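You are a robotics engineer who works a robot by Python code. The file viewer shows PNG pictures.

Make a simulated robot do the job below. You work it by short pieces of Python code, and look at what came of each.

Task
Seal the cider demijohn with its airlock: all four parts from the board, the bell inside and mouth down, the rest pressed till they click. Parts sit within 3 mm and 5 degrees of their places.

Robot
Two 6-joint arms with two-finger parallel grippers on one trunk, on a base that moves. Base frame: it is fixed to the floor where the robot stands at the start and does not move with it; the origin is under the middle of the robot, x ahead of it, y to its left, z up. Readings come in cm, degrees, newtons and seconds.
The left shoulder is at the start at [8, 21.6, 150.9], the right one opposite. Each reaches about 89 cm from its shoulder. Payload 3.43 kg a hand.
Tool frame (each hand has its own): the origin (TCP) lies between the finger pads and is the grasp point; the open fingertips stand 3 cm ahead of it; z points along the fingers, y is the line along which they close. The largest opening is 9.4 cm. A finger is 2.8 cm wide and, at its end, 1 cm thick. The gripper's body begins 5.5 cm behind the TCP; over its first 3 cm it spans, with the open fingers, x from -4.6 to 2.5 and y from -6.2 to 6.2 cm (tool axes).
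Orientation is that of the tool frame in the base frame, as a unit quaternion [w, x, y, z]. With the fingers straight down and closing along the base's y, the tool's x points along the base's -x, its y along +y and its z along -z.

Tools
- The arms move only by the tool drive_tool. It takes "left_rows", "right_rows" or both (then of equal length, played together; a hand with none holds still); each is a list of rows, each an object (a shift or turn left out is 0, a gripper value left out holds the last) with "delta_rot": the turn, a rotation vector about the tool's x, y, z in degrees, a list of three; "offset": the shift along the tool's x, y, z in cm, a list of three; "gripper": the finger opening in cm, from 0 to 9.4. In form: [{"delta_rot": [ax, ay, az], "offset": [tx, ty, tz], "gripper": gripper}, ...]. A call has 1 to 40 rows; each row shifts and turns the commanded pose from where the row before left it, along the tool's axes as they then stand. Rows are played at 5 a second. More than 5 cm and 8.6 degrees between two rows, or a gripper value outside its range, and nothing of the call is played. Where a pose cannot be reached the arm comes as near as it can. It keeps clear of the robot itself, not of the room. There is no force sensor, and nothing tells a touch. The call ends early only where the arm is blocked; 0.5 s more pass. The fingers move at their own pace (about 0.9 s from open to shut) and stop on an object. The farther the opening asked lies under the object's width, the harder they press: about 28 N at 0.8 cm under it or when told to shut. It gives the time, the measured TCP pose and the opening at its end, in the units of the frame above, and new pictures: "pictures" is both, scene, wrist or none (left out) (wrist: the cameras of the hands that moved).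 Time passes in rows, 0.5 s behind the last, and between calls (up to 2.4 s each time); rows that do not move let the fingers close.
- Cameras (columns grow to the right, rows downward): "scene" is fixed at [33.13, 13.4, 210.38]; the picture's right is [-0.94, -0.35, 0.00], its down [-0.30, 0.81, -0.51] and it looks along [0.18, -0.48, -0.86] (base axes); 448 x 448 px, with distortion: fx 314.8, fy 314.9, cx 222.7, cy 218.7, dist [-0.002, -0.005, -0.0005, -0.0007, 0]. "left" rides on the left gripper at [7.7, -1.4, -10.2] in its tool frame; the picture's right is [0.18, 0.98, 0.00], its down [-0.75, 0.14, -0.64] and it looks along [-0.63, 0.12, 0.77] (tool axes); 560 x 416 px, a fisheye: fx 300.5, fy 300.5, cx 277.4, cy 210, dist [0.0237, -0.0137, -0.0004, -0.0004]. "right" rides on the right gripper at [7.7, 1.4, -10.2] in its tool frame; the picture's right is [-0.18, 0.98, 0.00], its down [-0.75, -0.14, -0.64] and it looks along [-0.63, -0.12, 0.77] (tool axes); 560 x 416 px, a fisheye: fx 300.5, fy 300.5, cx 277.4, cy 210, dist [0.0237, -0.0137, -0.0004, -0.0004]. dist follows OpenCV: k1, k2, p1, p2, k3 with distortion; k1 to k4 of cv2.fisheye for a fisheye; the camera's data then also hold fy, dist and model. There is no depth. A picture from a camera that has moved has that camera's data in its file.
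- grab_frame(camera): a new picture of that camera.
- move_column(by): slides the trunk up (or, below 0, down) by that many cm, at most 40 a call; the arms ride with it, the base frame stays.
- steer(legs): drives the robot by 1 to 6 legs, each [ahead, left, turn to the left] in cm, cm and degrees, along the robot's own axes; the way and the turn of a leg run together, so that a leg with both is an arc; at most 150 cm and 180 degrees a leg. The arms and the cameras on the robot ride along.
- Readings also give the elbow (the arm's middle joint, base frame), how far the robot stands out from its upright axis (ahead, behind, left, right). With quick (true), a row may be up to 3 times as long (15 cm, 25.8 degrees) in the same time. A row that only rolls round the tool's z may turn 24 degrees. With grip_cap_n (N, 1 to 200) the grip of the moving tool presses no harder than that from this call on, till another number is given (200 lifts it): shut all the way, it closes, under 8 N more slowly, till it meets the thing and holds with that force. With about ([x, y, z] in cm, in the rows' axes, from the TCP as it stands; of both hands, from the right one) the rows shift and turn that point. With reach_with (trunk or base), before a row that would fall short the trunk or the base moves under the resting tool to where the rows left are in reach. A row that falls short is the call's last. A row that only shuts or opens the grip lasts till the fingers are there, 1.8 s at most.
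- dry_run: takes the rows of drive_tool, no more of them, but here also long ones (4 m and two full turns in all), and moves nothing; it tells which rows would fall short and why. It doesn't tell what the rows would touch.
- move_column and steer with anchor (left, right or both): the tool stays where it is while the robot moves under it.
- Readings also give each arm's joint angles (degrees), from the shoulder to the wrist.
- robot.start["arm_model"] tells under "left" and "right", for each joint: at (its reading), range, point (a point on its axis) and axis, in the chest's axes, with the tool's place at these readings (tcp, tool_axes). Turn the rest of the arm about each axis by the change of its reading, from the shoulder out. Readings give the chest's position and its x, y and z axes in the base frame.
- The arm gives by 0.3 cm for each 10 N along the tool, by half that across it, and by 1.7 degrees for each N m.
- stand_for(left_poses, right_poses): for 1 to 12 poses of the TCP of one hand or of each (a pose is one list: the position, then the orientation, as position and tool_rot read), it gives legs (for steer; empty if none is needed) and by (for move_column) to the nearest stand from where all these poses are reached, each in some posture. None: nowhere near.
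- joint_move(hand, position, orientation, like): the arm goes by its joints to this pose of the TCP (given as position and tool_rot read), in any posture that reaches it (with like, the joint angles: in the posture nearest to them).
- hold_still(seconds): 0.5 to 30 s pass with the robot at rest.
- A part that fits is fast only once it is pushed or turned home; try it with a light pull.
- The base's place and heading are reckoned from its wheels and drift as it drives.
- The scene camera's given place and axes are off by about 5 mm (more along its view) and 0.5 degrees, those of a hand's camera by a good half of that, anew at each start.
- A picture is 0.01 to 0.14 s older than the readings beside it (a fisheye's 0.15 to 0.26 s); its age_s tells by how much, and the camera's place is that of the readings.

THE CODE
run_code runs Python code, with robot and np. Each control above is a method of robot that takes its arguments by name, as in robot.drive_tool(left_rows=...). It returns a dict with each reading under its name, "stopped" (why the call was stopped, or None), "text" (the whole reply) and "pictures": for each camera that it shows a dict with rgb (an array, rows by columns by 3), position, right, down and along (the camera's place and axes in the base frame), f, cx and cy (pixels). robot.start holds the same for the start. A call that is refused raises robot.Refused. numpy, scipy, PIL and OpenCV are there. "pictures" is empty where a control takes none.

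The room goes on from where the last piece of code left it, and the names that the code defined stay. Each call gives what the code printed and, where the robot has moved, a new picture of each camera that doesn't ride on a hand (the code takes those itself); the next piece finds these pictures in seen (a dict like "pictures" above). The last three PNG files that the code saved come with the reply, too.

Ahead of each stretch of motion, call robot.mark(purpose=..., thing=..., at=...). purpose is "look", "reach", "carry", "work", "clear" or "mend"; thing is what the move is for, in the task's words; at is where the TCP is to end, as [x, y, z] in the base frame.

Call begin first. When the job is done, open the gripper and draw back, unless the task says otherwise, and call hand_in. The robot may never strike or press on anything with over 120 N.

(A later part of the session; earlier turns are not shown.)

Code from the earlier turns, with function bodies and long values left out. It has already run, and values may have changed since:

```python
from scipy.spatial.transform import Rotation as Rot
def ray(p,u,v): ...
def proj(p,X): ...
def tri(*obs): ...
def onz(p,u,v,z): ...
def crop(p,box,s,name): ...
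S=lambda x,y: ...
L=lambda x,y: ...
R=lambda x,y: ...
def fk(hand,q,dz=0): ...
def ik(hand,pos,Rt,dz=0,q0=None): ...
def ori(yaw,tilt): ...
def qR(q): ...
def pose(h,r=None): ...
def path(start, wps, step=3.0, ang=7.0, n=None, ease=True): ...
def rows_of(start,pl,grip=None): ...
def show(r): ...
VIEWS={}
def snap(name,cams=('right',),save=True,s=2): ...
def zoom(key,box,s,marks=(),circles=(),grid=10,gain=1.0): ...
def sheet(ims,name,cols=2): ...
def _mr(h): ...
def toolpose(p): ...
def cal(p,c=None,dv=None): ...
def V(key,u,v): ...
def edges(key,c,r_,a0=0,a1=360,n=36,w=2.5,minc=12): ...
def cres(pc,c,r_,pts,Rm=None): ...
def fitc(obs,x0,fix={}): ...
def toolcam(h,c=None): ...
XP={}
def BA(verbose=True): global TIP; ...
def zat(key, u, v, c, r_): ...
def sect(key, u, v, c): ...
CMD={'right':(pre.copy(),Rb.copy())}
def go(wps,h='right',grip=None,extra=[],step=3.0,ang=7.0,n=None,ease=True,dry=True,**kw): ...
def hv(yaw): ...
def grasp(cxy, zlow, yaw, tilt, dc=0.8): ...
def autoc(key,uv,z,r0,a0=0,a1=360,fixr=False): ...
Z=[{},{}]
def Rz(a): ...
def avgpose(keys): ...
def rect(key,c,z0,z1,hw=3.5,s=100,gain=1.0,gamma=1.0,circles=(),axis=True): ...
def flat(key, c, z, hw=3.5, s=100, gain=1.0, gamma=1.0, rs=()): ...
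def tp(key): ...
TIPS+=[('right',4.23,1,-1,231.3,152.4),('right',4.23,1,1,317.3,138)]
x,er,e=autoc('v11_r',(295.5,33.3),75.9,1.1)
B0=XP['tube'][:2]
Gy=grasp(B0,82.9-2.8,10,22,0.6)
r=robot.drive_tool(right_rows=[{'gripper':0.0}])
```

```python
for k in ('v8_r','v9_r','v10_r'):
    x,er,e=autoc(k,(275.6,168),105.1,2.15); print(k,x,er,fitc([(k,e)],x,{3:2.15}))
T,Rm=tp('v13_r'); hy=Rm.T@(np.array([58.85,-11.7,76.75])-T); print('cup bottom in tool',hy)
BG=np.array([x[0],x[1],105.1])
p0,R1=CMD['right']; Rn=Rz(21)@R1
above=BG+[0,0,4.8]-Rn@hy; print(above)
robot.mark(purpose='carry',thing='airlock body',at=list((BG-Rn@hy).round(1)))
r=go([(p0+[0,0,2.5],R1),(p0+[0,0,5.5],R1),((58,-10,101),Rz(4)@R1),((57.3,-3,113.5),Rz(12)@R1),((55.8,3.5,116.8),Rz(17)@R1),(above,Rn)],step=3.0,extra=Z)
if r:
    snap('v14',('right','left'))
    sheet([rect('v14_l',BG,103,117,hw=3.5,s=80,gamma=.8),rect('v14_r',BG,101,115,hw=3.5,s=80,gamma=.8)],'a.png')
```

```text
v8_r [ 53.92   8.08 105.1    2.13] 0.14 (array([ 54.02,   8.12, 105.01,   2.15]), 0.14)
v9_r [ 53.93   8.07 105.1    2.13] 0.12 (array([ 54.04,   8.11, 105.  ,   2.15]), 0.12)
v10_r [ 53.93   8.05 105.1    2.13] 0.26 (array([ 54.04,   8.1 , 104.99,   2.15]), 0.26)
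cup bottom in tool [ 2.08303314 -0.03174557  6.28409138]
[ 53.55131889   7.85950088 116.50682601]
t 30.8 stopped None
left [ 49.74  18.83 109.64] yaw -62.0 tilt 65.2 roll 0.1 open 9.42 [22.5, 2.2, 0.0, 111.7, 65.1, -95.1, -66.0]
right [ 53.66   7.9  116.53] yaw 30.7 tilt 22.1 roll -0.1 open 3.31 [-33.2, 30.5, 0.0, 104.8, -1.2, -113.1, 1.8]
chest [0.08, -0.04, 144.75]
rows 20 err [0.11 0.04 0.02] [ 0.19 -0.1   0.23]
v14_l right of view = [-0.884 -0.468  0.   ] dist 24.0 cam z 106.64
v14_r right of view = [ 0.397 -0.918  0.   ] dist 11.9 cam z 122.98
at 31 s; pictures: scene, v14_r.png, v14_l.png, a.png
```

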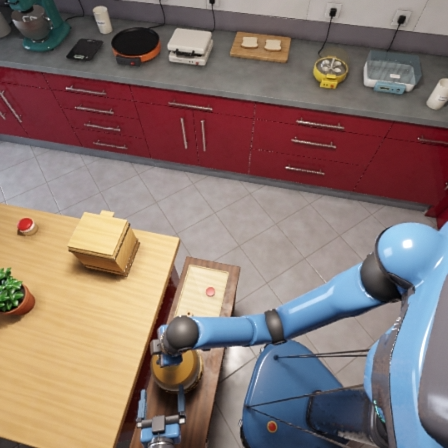

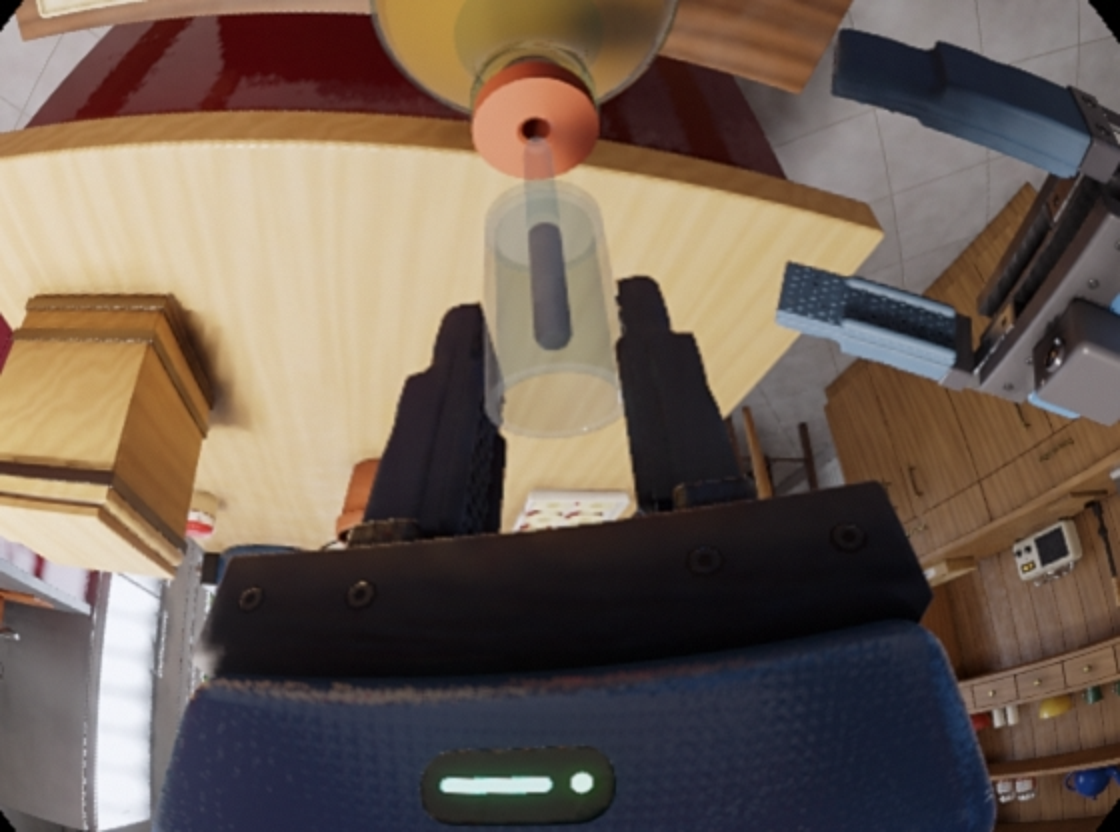

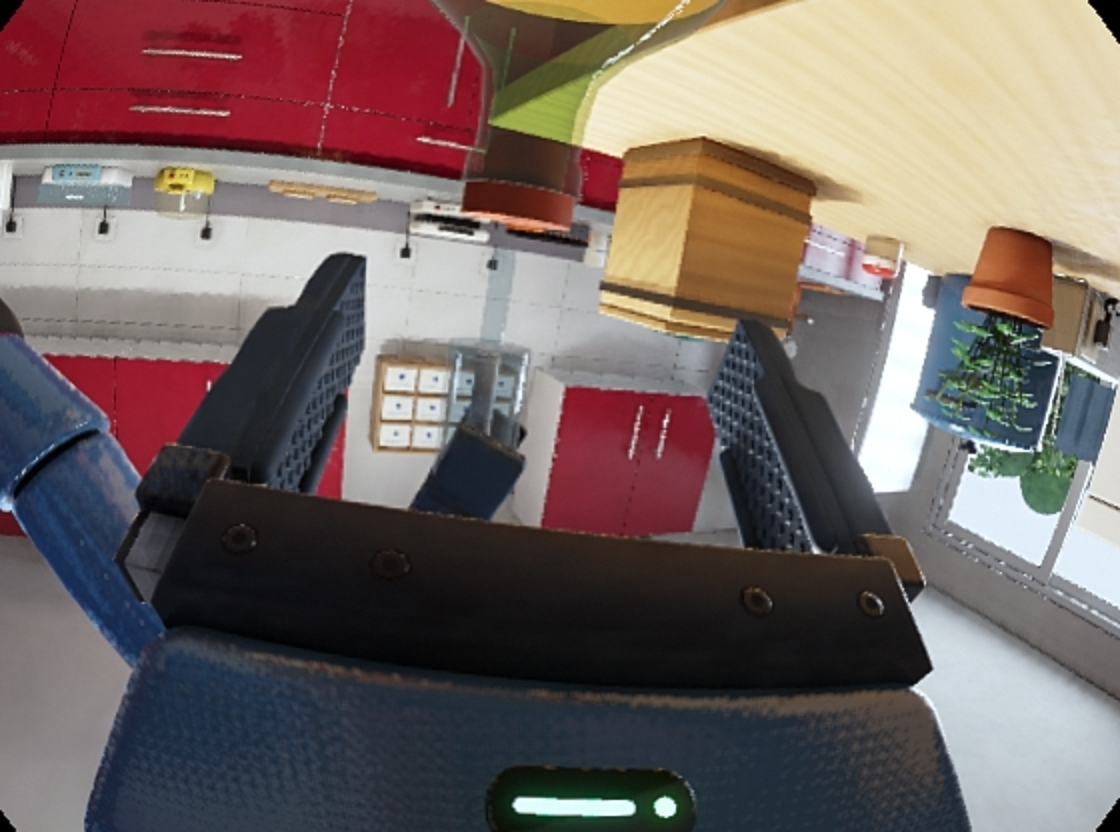

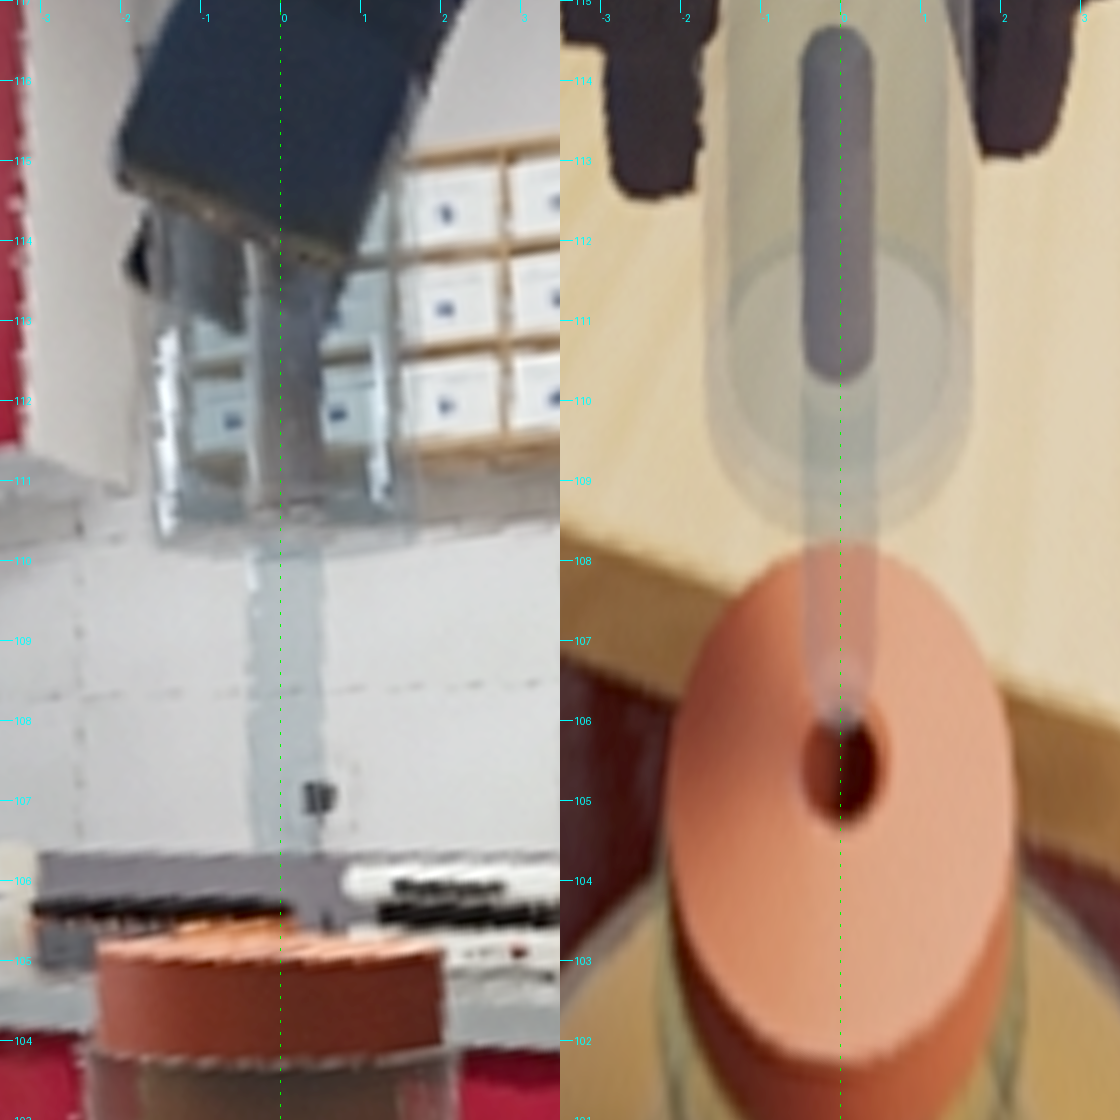

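```python
p0,Rn=CMD['right']; dxy=np.array([0.21,0.05,0])
robot.mark(purpose='work',thing='airlock body',at=list((p0+dxy-[0,0,5.0]).round(1)))
r=go([(p0+dxy-[0,0,0.5],Rn),(p0+dxy-[0,0,3.0],Rn)],step=0.5,extra=Z)
snap('v15',('right','left'),save=False)
sheet([rect('v15_l',BG,101,114,hw=3.5,s=80,gamma=.8),rect('v15_r',BG,100,113,hw=3.5,s=80,gamma=.8)],'a.png')
```

```text
t 32.9 stopped None
left [ 49.72  18.84 109.65] yaw -62.0 tilt 65.2 roll 0.1 open 9.42 [22.5, 2.2, 0.0, 111.7, 65.1, -95.1, -66.0]
right [ 53.74   8.05 113.56] yaw 30.7 tilt 21.9 roll -0.2 open 3.31 [-33.2, 28.0, 0.0, 102.7, -1.1, -108.7, 1.9]
chest [0.06, -0.01, 144.75]
rows 10 err [-0.02  0.14  0.05] [0.28 0.05 0.24]
v15_l right of view = [-0.883 -0.469  0.   ] dist 24.0 cam z 106.68
v15_r right of view = [ 0.395 -0.918  0.   ] dist 11.7 cam z 120.0
at 33 s; pictures: scene, a.png
```

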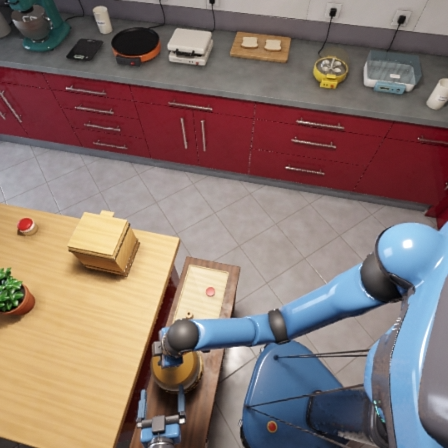

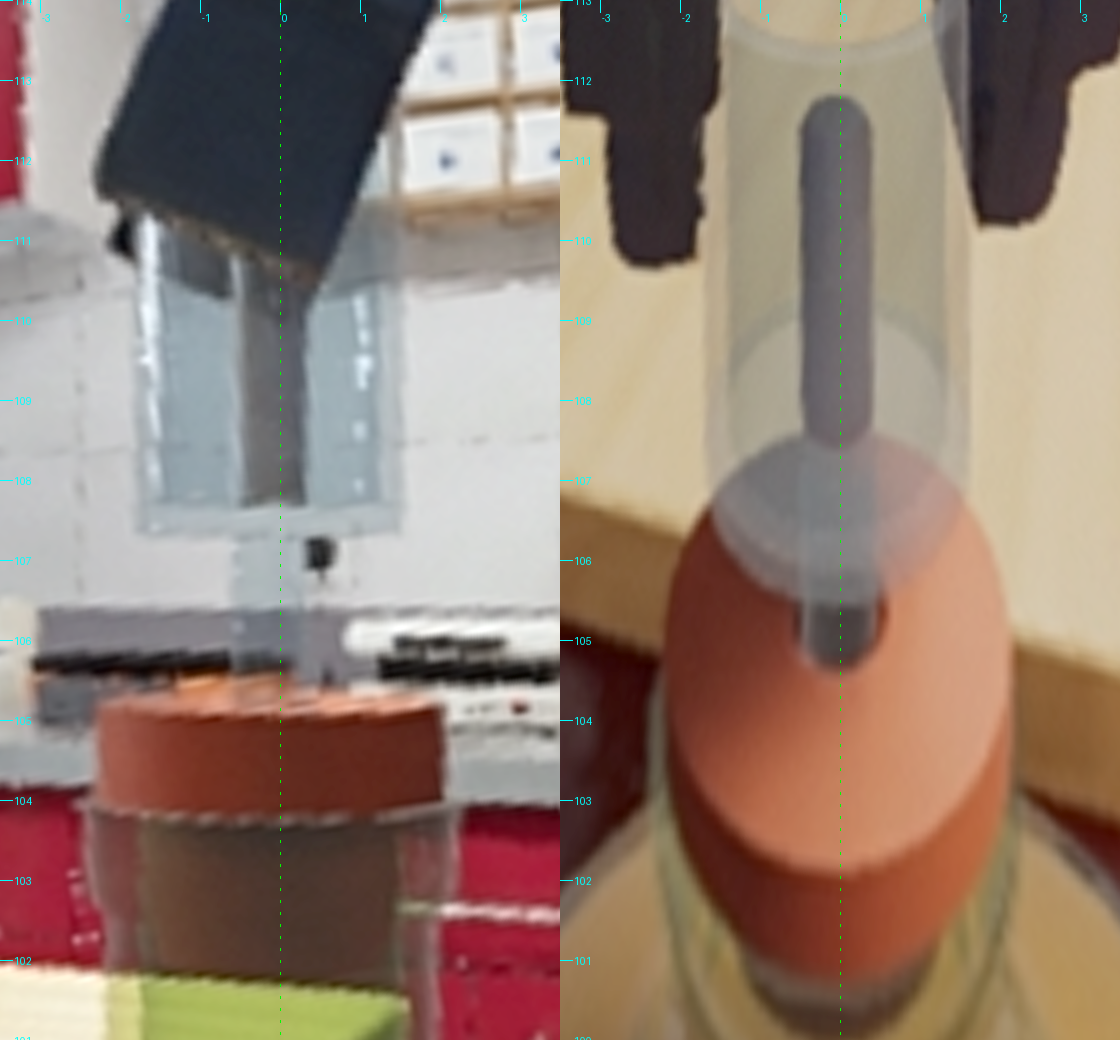

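```python
p0,Rn=CMD['right']
r=go([(p0-[0,0,2.1],Rn)],step=0.5,extra=Z)
snap('v16',('right','left'),save=False)
sheet([rect('v16_l',BG,101,114,hw=3.5,s=80,gamma=.8),rect('v16_r',BG,100,113,hw=3.5,s=80,gamma=.8)],'a.png')
```

```text
t 34.6 stopped None
left [ 49.69  18.84 109.66] yaw -62.0 tilt 65.2 roll 0.1 open 9.42 [22.5, 2.2, 0.0, 111.7, 65.1, -95.1, -66.0]
right [ 53.76   7.96 111.47] yaw 30.8 tilt 22.0 roll -0.1 open 3.31 [-33.2, 26.3, 0.0, 101.4, -1.1, -105.5, 1.9]
chest [0.02, -0.03, 144.75]
rows 8 err [-0.    0.05  0.06] [0.14 0.01 0.12]
v16_l right of view = [-0.882 -0.47   0.   ] dist 24.0 cam z 106.69
v16_r right of view = [ 0.397 -0.918  0.   ] dist 11.7 cam z 117.94
at 35 s; pictures: scene, a.png
```

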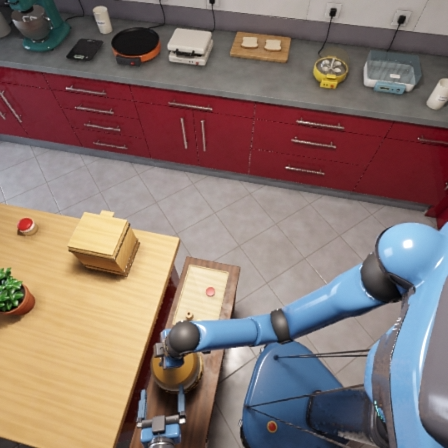

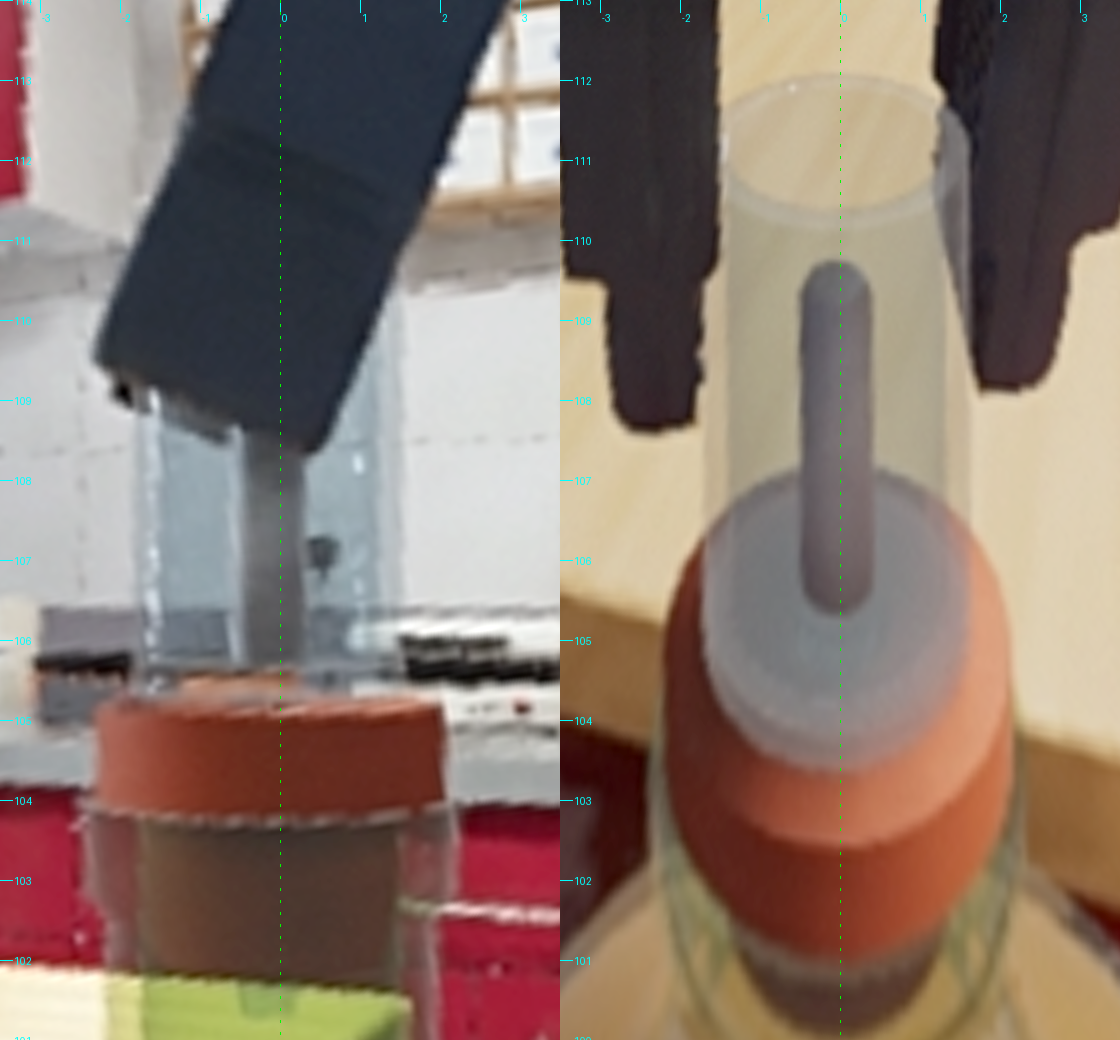

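```python
p0,Rn=CMD['right']
r=go([(p0-[0,0,0.9],Rn)],n=3,extra=Z)
snap('v17',('right','left'),save=False)
sheet([rect('v17_l',BG,101,114,hw=3.5,s=80,gamma=.8),rect('v17_r',BG,100,113,hw=3.5,s=80,gamma=.8)],'a.png')
```

```text
t 35.7 stopped None
left [ 49.49  18.69 109.65] yaw -61.9 tilt 65.1 roll 0.1 open 9.42 [22.5, 2.2, 0.0, 111.7, 65.1, -95.1, -66.1]
right [ 53.76   7.83 111.42] yaw 30.9 tilt 22.4 roll 0.0 open 3.31 [-33.0, 26.1, 0.0, 101.2, -0.9, -105.0, 1.9]
chest [-0.26, 0.09, 144.84]
rows 5 err [-0.   -0.08  0.91] [ 0.01 -0.38  0.15]
v17_l right of view = [-0.878 -0.479  0.   ] dist 23.9 cam z 106.67
v17_r right of view = [ 0.408 -0.913  0.   ] dist 11.7 cam z 117.81
at 36 s; pictures: scene, a.png
```

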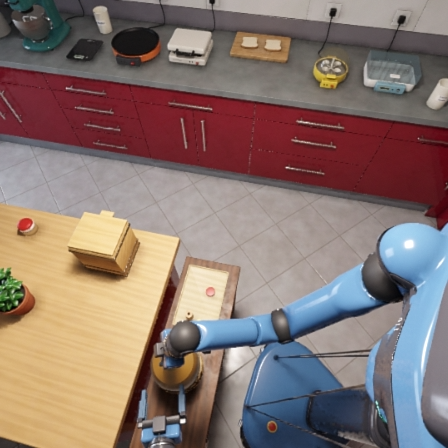

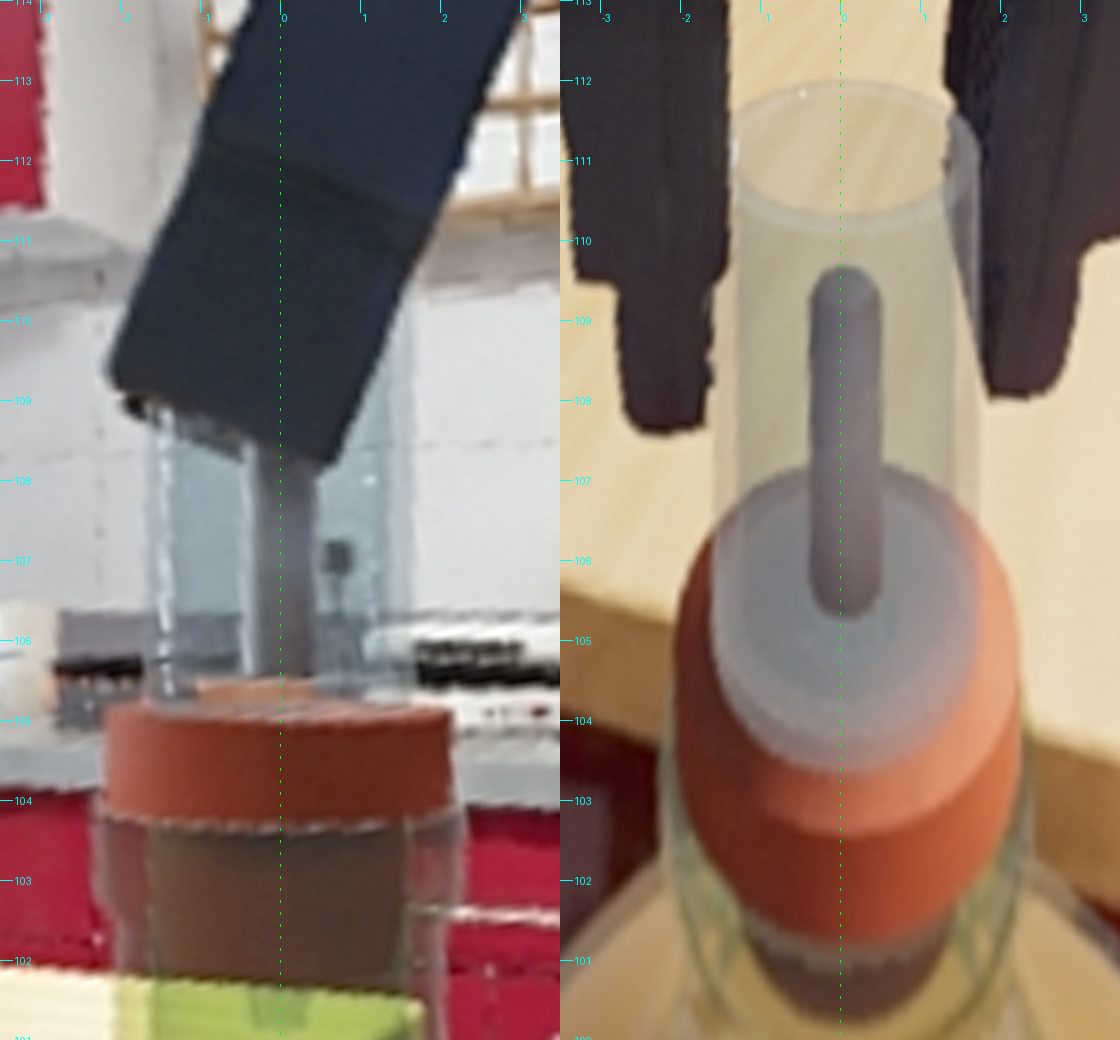

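```python
p0,Rn=CMD['right']
r=go([(p0+[0,0,1.18],Rn)],n=3,extra=Z)
snap('v18',('right','left'),save=False)
sheet([rect('v18_l',BG,101,114,hw=3.5,s=80,gamma=.8),rect('v18_r',BG,100,113,hw=3.5,s=80,gamma=.8)],'a.png')
```

```text
t 36.8 stopped None
left [ 49.74  18.72 109.63] yaw -61.9 tilt 65.2 roll -0.0 open 9.42 [22.5, 2.2, 0.0, 111.8, 65.1, -95.2, -66.0]
right [ 53.87   7.97 111.69] yaw 30.7 tilt 22.1 roll 0.0 open 3.31 [-33.1, 26.4, 0.0, 101.6, -0.9, -105.9, 1.9]
chest [-0.01, 0.05, 144.84]
rows 5 err [0.11 0.06 0.  ] [ 0.08 -0.13  0.25]
v18_l right of view = [-0.881 -0.472  0.   ] dist 23.9 cam z 106.68
v18_r right of view = [ 0.405 -0.914  0.   ] dist 11.7 cam z 118.12
at 37 s; pictures: scene, a.png
```

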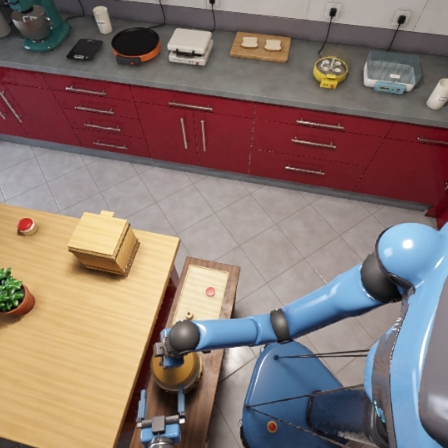

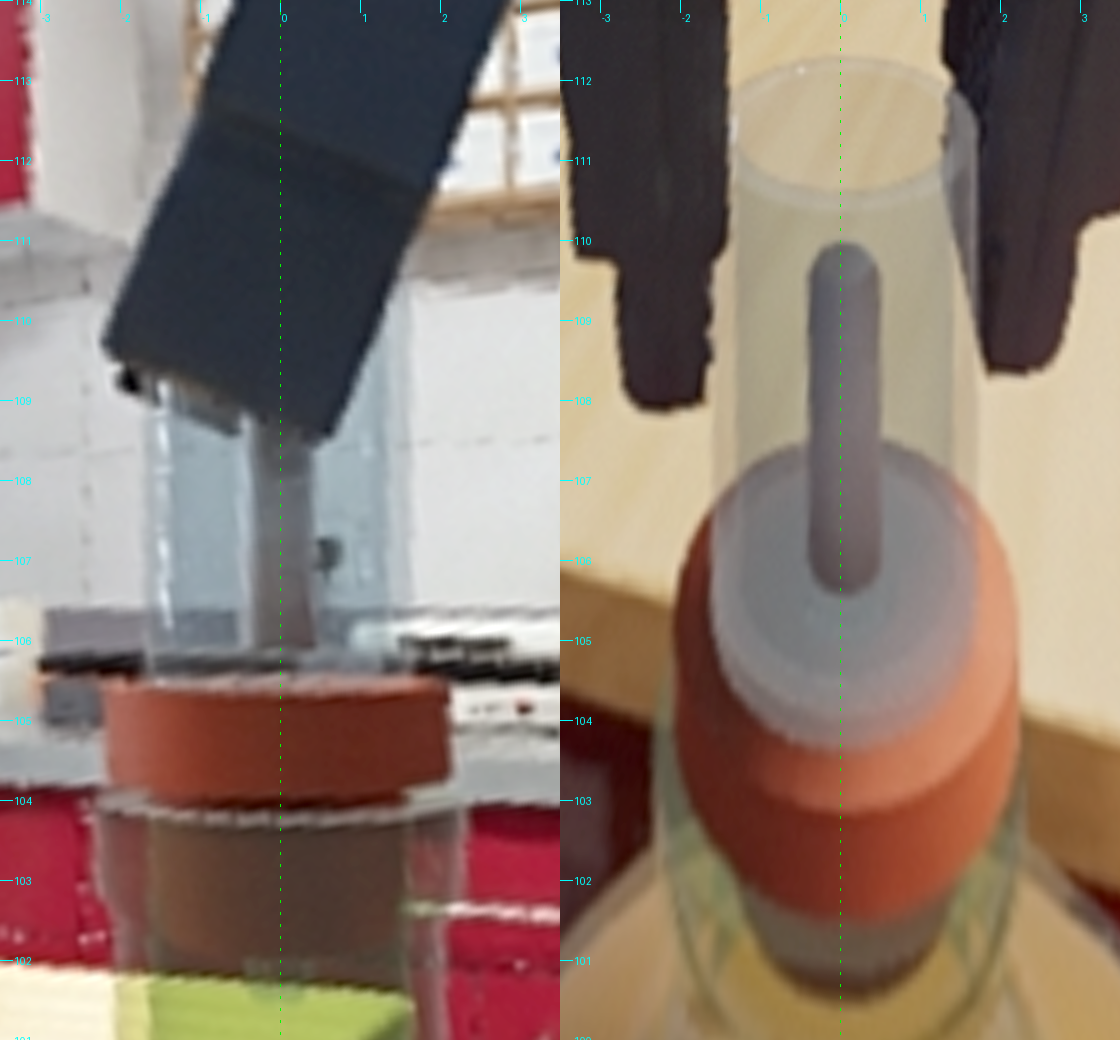

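```python
p0,Rn=CMD['right']
robot.mark(purpose='mend',thing='bung with airlock body',at=list((p0-[0,0,0.3]).round(1)))
r=go([(p0+[0,0,2.7],Rn)],step=0.9,extra=Z)
snap('v19',('right','left'),save=False)
sheet([rect('v19_l',BG,101,114,hw=3.5,s=80,gamma=.8),rect('v19_r',BG,99,112,hw=3.5,s=80,gamma=.8)],'a.png')
```

```text
t 38.3 stopped None
left [ 49.76  18.69 109.59] yaw -61.9 tilt 65.2 roll -0.0 open 9.42 [22.5, 2.2, 0.0, 111.7, 65.1, -95.1, -66.0]
right [ 53.82   7.88 114.33] yaw 30.7 tilt 22.1 roll -0.1 open 3.31 [-33.1, 28.8, 0.0, 103.3, -1.1, -109.9, 1.7]
chest [0.03, 0.02, 144.85]
rows 6 err [ 0.06 -0.03 -0.06] [ 0.19 -0.1   0.23]
v19_l right of view = [-0.881 -0.472  0.   ] dist 23.9 cam z 106.65
v19_r right of view = [ 0.408 -0.913  0.   ] dist 11.7 cam z 120.8
at 38 s; pictures: scene, a.png
```

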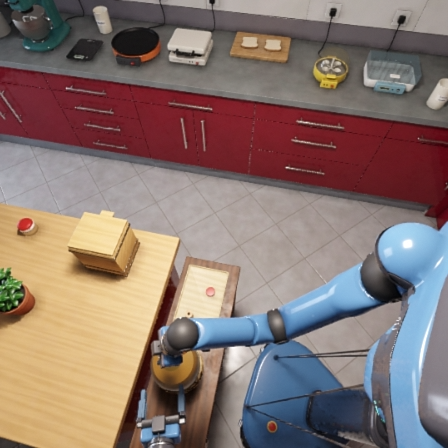

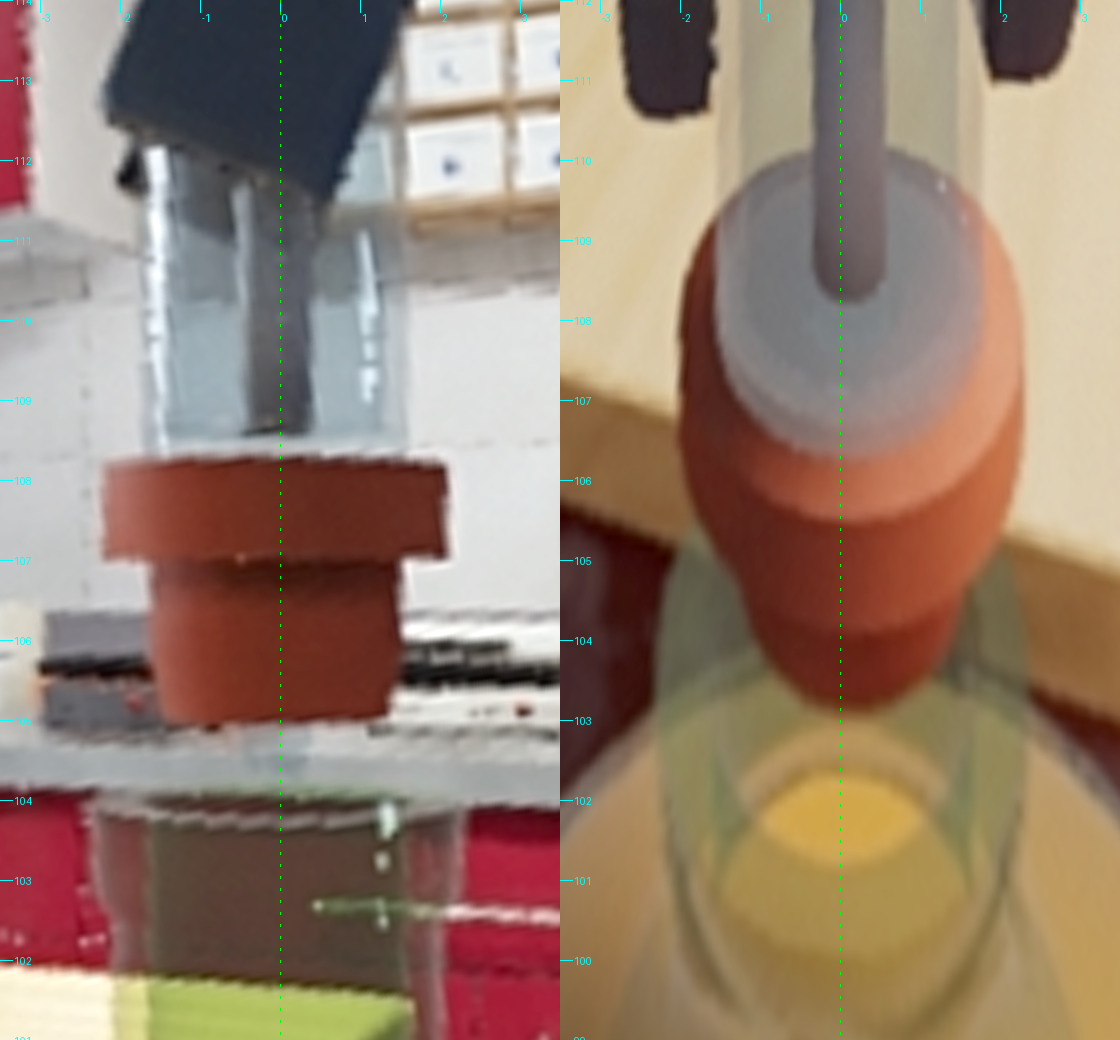

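```python
p0,Rn=CMD['right']; q=p0+[-0.07,0.07,0]
robot.mark(purpose='work',thing='bung with airlock body',at=[round(q[0],1),round(q[1],1),111.4])
r=go([((q[0],q[1],113.6),Rn),((q[0],q[1],110.35),Rn)],step=0.55,extra=Z)
snap('v20',('right','left'),save=False)
sheet([rect('v20_l',BG,101,110,hw=3.5,s=90,gamma=.8),rect('v20_r',BG,99,108,hw=3.5,s=90,gamma=.8)],'a.png')
```

```text
t 40.5 stopped None
left [ 49.41  18.72 109.65] yaw -62.0 tilt 65.2 roll 0.1 open 9.42 [22.5, 2.2, 0.0, 111.6, 65.1, -95.1, -66.1]
right [ 53.71   7.87 111.34] yaw 30.9 tilt 22.7 roll -0.1 open 3.31 [-33.1, 26.0, 0.0, 101.3, -1.0, -104.7, 1.9]
chest [-0.17, -0.05, 144.88]
rows 11 err [ 0.02 -0.11  0.99] [ 0.1  -0.72  0.1 ]
v20_l right of view = [-0.877 -0.48   0.   ] dist 24.0 cam z 106.74
v20_r right of view = [ 0.408 -0.913  0.   ] dist 11.8 cam z 117.71
at 41 s; pictures: scene, a.png
```

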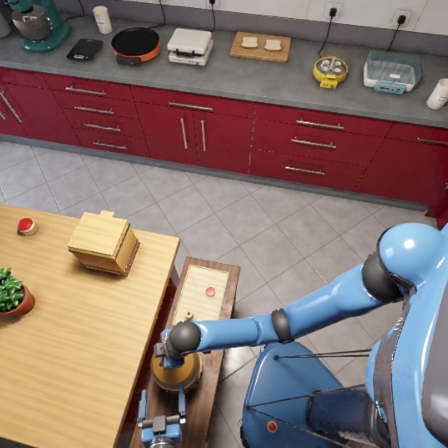

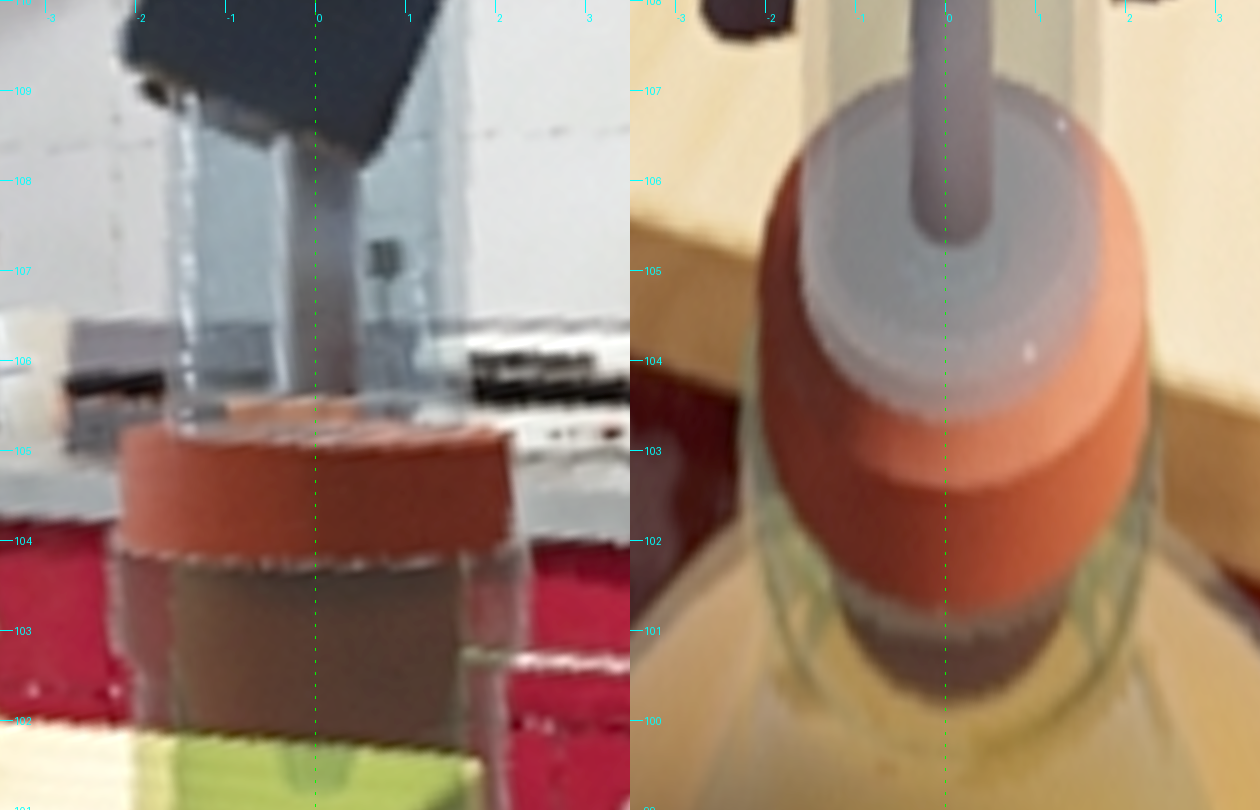

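```python
p0,Rn=CMD['right']
r=go([((p0[0],p0[1],111.25),Rn),((p0[0],p0[1],111.55),Rn)],n=5,extra=Z)
snap('v21',('right','left'),save=False)
sheet([rect('v21_l',BG,101,110,hw=3.5,s=90,gamma=.8),rect('v21_r',BG,99,108,hw=3.5,s=90,gamma=.8)],'a.png')
sheet([zoom(k,(222,70,300,125),8,gain=1.3) for k in ('v11_l','v18_l','v20_l','v21_l')],'b.png')
```

```text
t 42.0 stopped None
left [ 49.68  18.69 109.61] yaw -61.9 tilt 65.2 roll 0.0 open 9.42 [22.5, 2.2, 0.0, 111.8, 65.1, -95.2, -66.0]
right [ 53.62   7.87 111.55] yaw 30.7 tilt 22.2 roll -0.1 open 3.31 [-33.2, 26.2, 0.0, 101.7, -1.1, -105.7, 1.9]
chest [0.05, 0.03, 144.75]
rows 7 err [-0.07 -0.11  0.  ] [ 0.22 -0.21  0.22]
v21_l right of view = [-0.882 -0.471  0.   ] dist 23.9 cam z 106.68
v21_r right of view = [ 0.403 -0.915  0.   ] dist 11.8 cam z 117.94
at 42 s; pictures: scene, a.png, b.png
```

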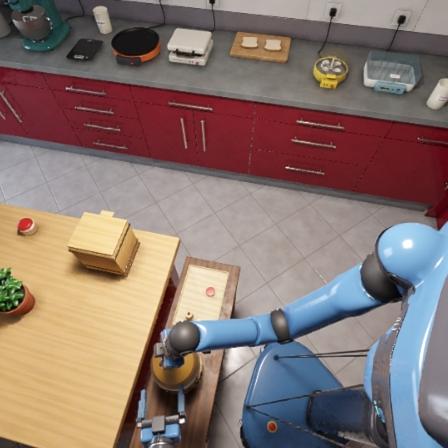

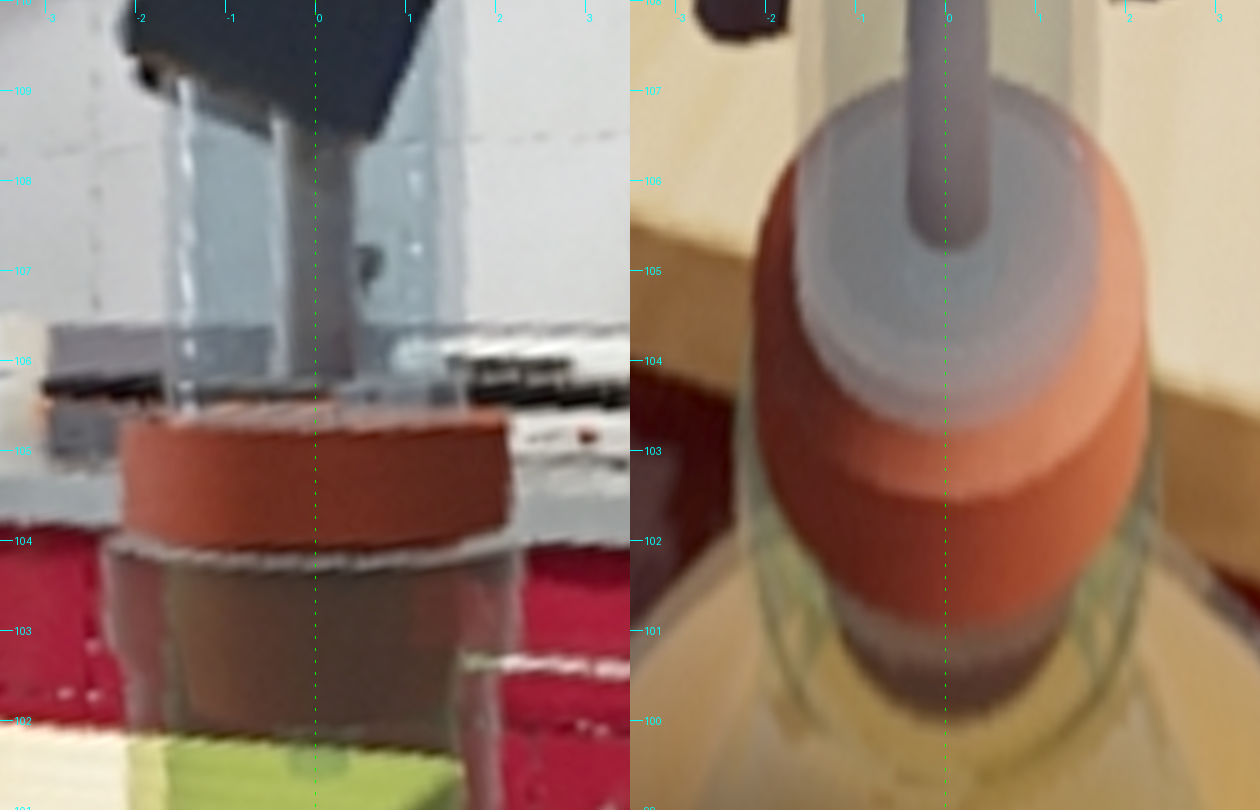

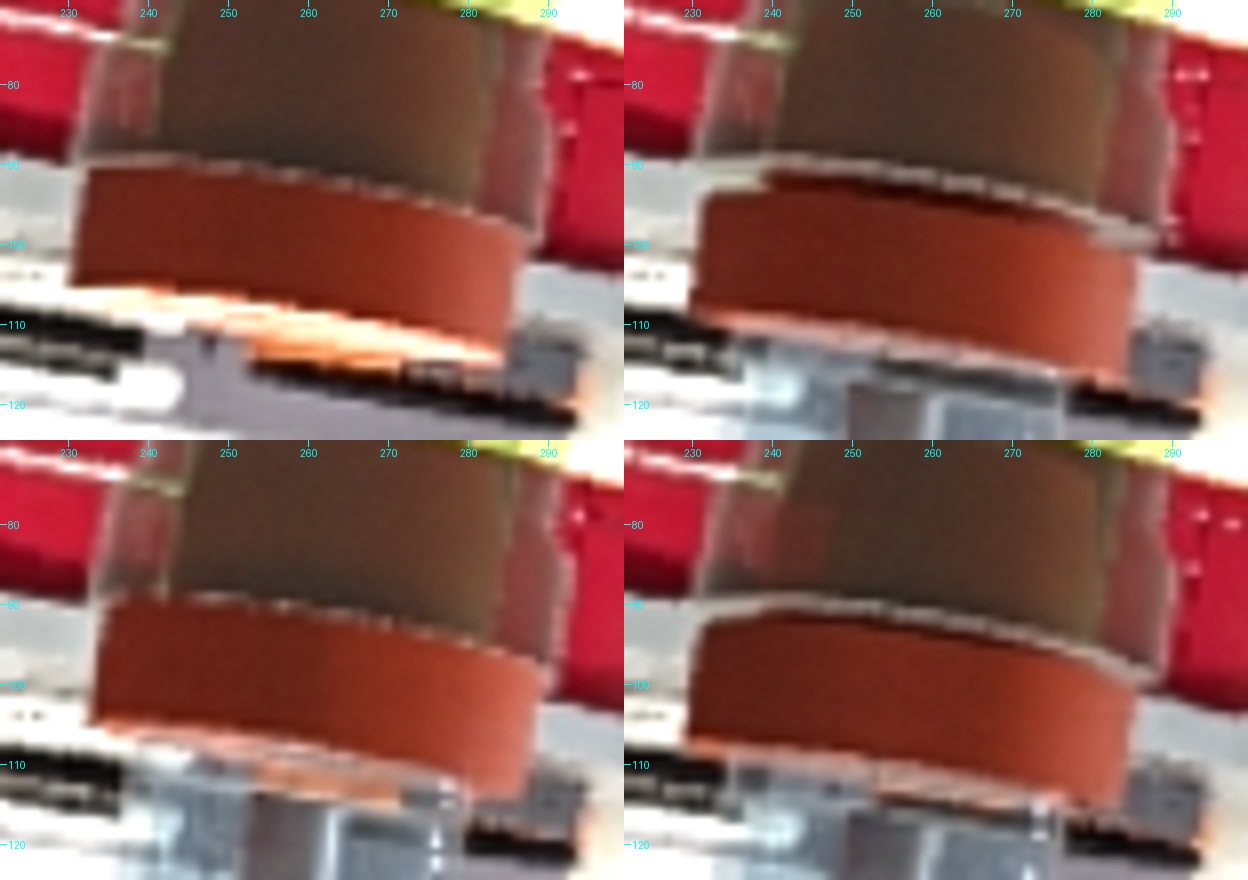

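```python
p0,Rn=CMD['right']; q=p0+[0.03,0.02,0]
robot.mark(purpose='mend',thing='bung with airlock body',at=[round(q[0],1),round(q[1],1),111.4])
s=CMD['right']
up=path(s,[((q[0],q[1],115.6),Rn)],step=1.2)
seat=np.array([q[0],q[1],111.36]); pressd=seat+0.42*hv(20)-[0,0,1.7]
dn=path(up[-1],[(seat+[0,0,1.2],Rn),(seat,Rn),(pressd,Rn)],step=0.65)
rows=rows_of(s,up+dn)+Z+[{}]
d=robot.dry_run(right_rows=rows); print(d['text'])
r=robot.drive_tool(right_rows=rows); show(r); CMD['right']=(pressd,Rn); print(pose('right')[0]-pressd, r['chest axes'])
snap('v22',('right','left'),save=False)
sheet([rect('v22_l',BG,101,110,hw=3.5,s=90,gamma=.8),rect('v22_r',BG,99,108,hw=3.5,s=90,gamma=.8)],'a.png')
```

```text
every row is in reach
t 46.1 stopped None
left [ 49.32  18.58 109.83] yaw -61.9 tilt 65.3 roll 0.2 open 9.42 [22.5, 2.2, 0.0, 111.7, 65.1, -95.1, -66.1]
right [ 53.72   8.04 111.19] yaw 30.8 tilt 23.3 roll -0.1 open 3.3 [-33.1, 25.9, 0.0, 100.8, -0.9, -103.6, 1.9]
chest [-0.48, -0.16, 144.88]
[-0.39598979 -0.10314934  1.53      ] [[1.0, -0.0001, 0.0036], [0.0001, 1.0, 0.0012], [-0.0036, -0.0012, 1.0]]
v22_l right of view = [-0.874 -0.485  0.   ] dist 24.0 cam z 106.83
v22_r right of view = [ 0.398 -0.917  0.   ] dist 11.8 cam z 117.43
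at 46 s; pictures: scene, a.png
```

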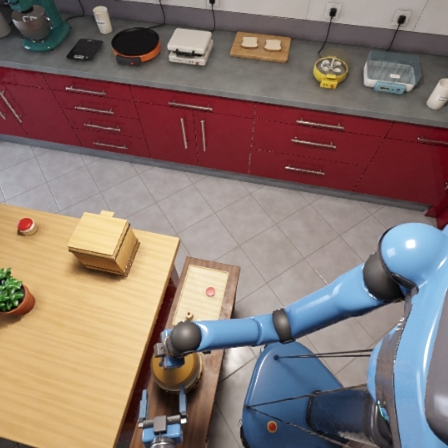

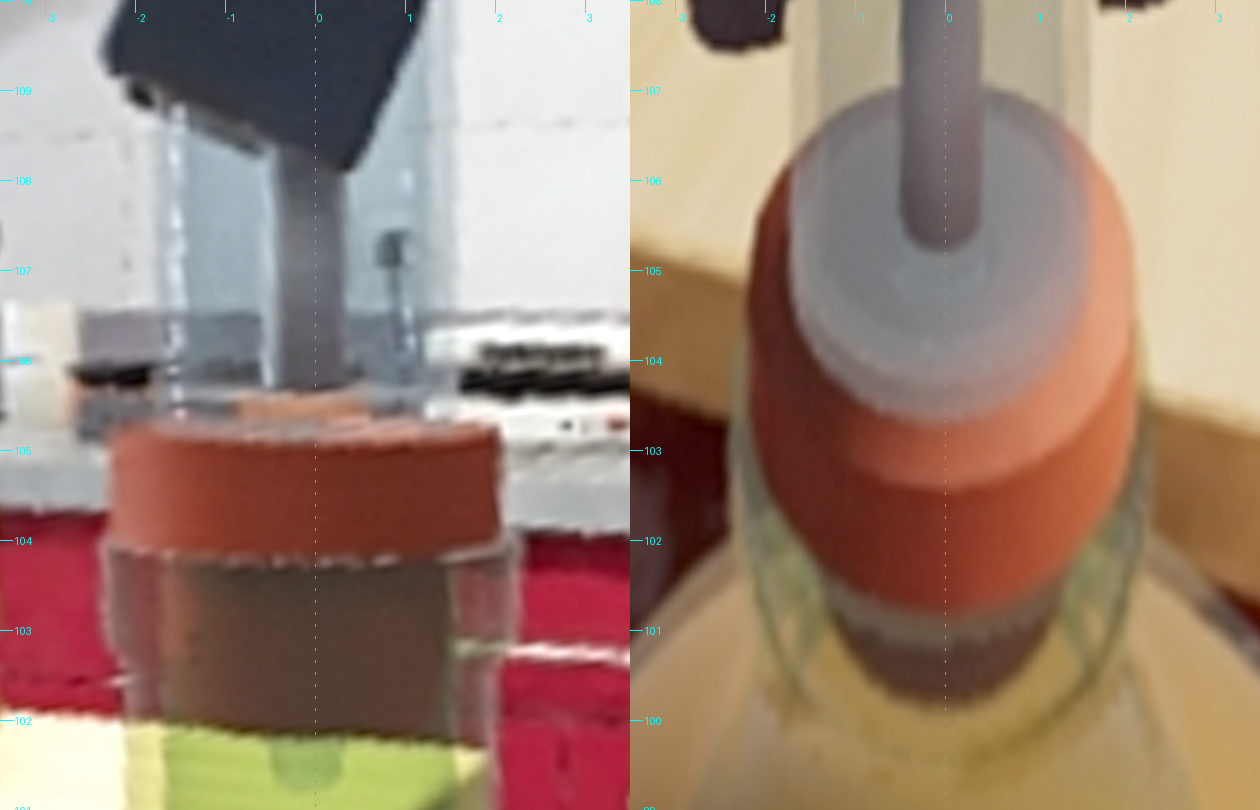

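```python
p0,Rn=CMD['right']
robot.mark(purpose='work',thing='bung with airlock body',at=[round(seat[0],1),round(seat[1],1),111.4])
r=go([((seat[0],seat[1],111.2),Rn),((seat[0],seat[1],111.47),Rn)],n=6,extra=Z)
snap('v23',('right','left'),save=False)
sheet([rect('v23_l',BG,101,110,hw=3.5,s=90,gamma=.8),rect('v23_r',BG,99,108,hw=3.5,s=90,gamma=.8)],'a.png')
sheet([zoom(k,(222,70,300,125),8,gain=1.3) for k in ('v11_l','v21_l','v22_l','v23_l')],'b.png')
```

```text
t 47.8 stopped None
left [ 49.64  18.9  109.74] yaw -62.0 tilt 65.2 roll 0.1 open 9.42 [22.5, 2.2, 0.0, 111.8, 65.1, -95.2, -65.9]
right [ 53.75   8.1  111.48] yaw 30.7 tilt 22.3 roll -0.3 open 3.34 [-33.2, 26.2, 0.0, 101.3, -1.1, -105.3, 1.9]
chest [0.01, 0.04, 144.79]
rows 8 err [0.03 0.1  0.01] [ 0.36 -0.29  0.19]
v23_l right of view = [-0.883 -0.47   0.   ] dist 24.0 cam z 106.77
v23_r right of view = [ 0.394 -0.919  0.   ] dist 11.7 cam z 117.86
at 48 s; pictures: scene, a.png, b.png
```

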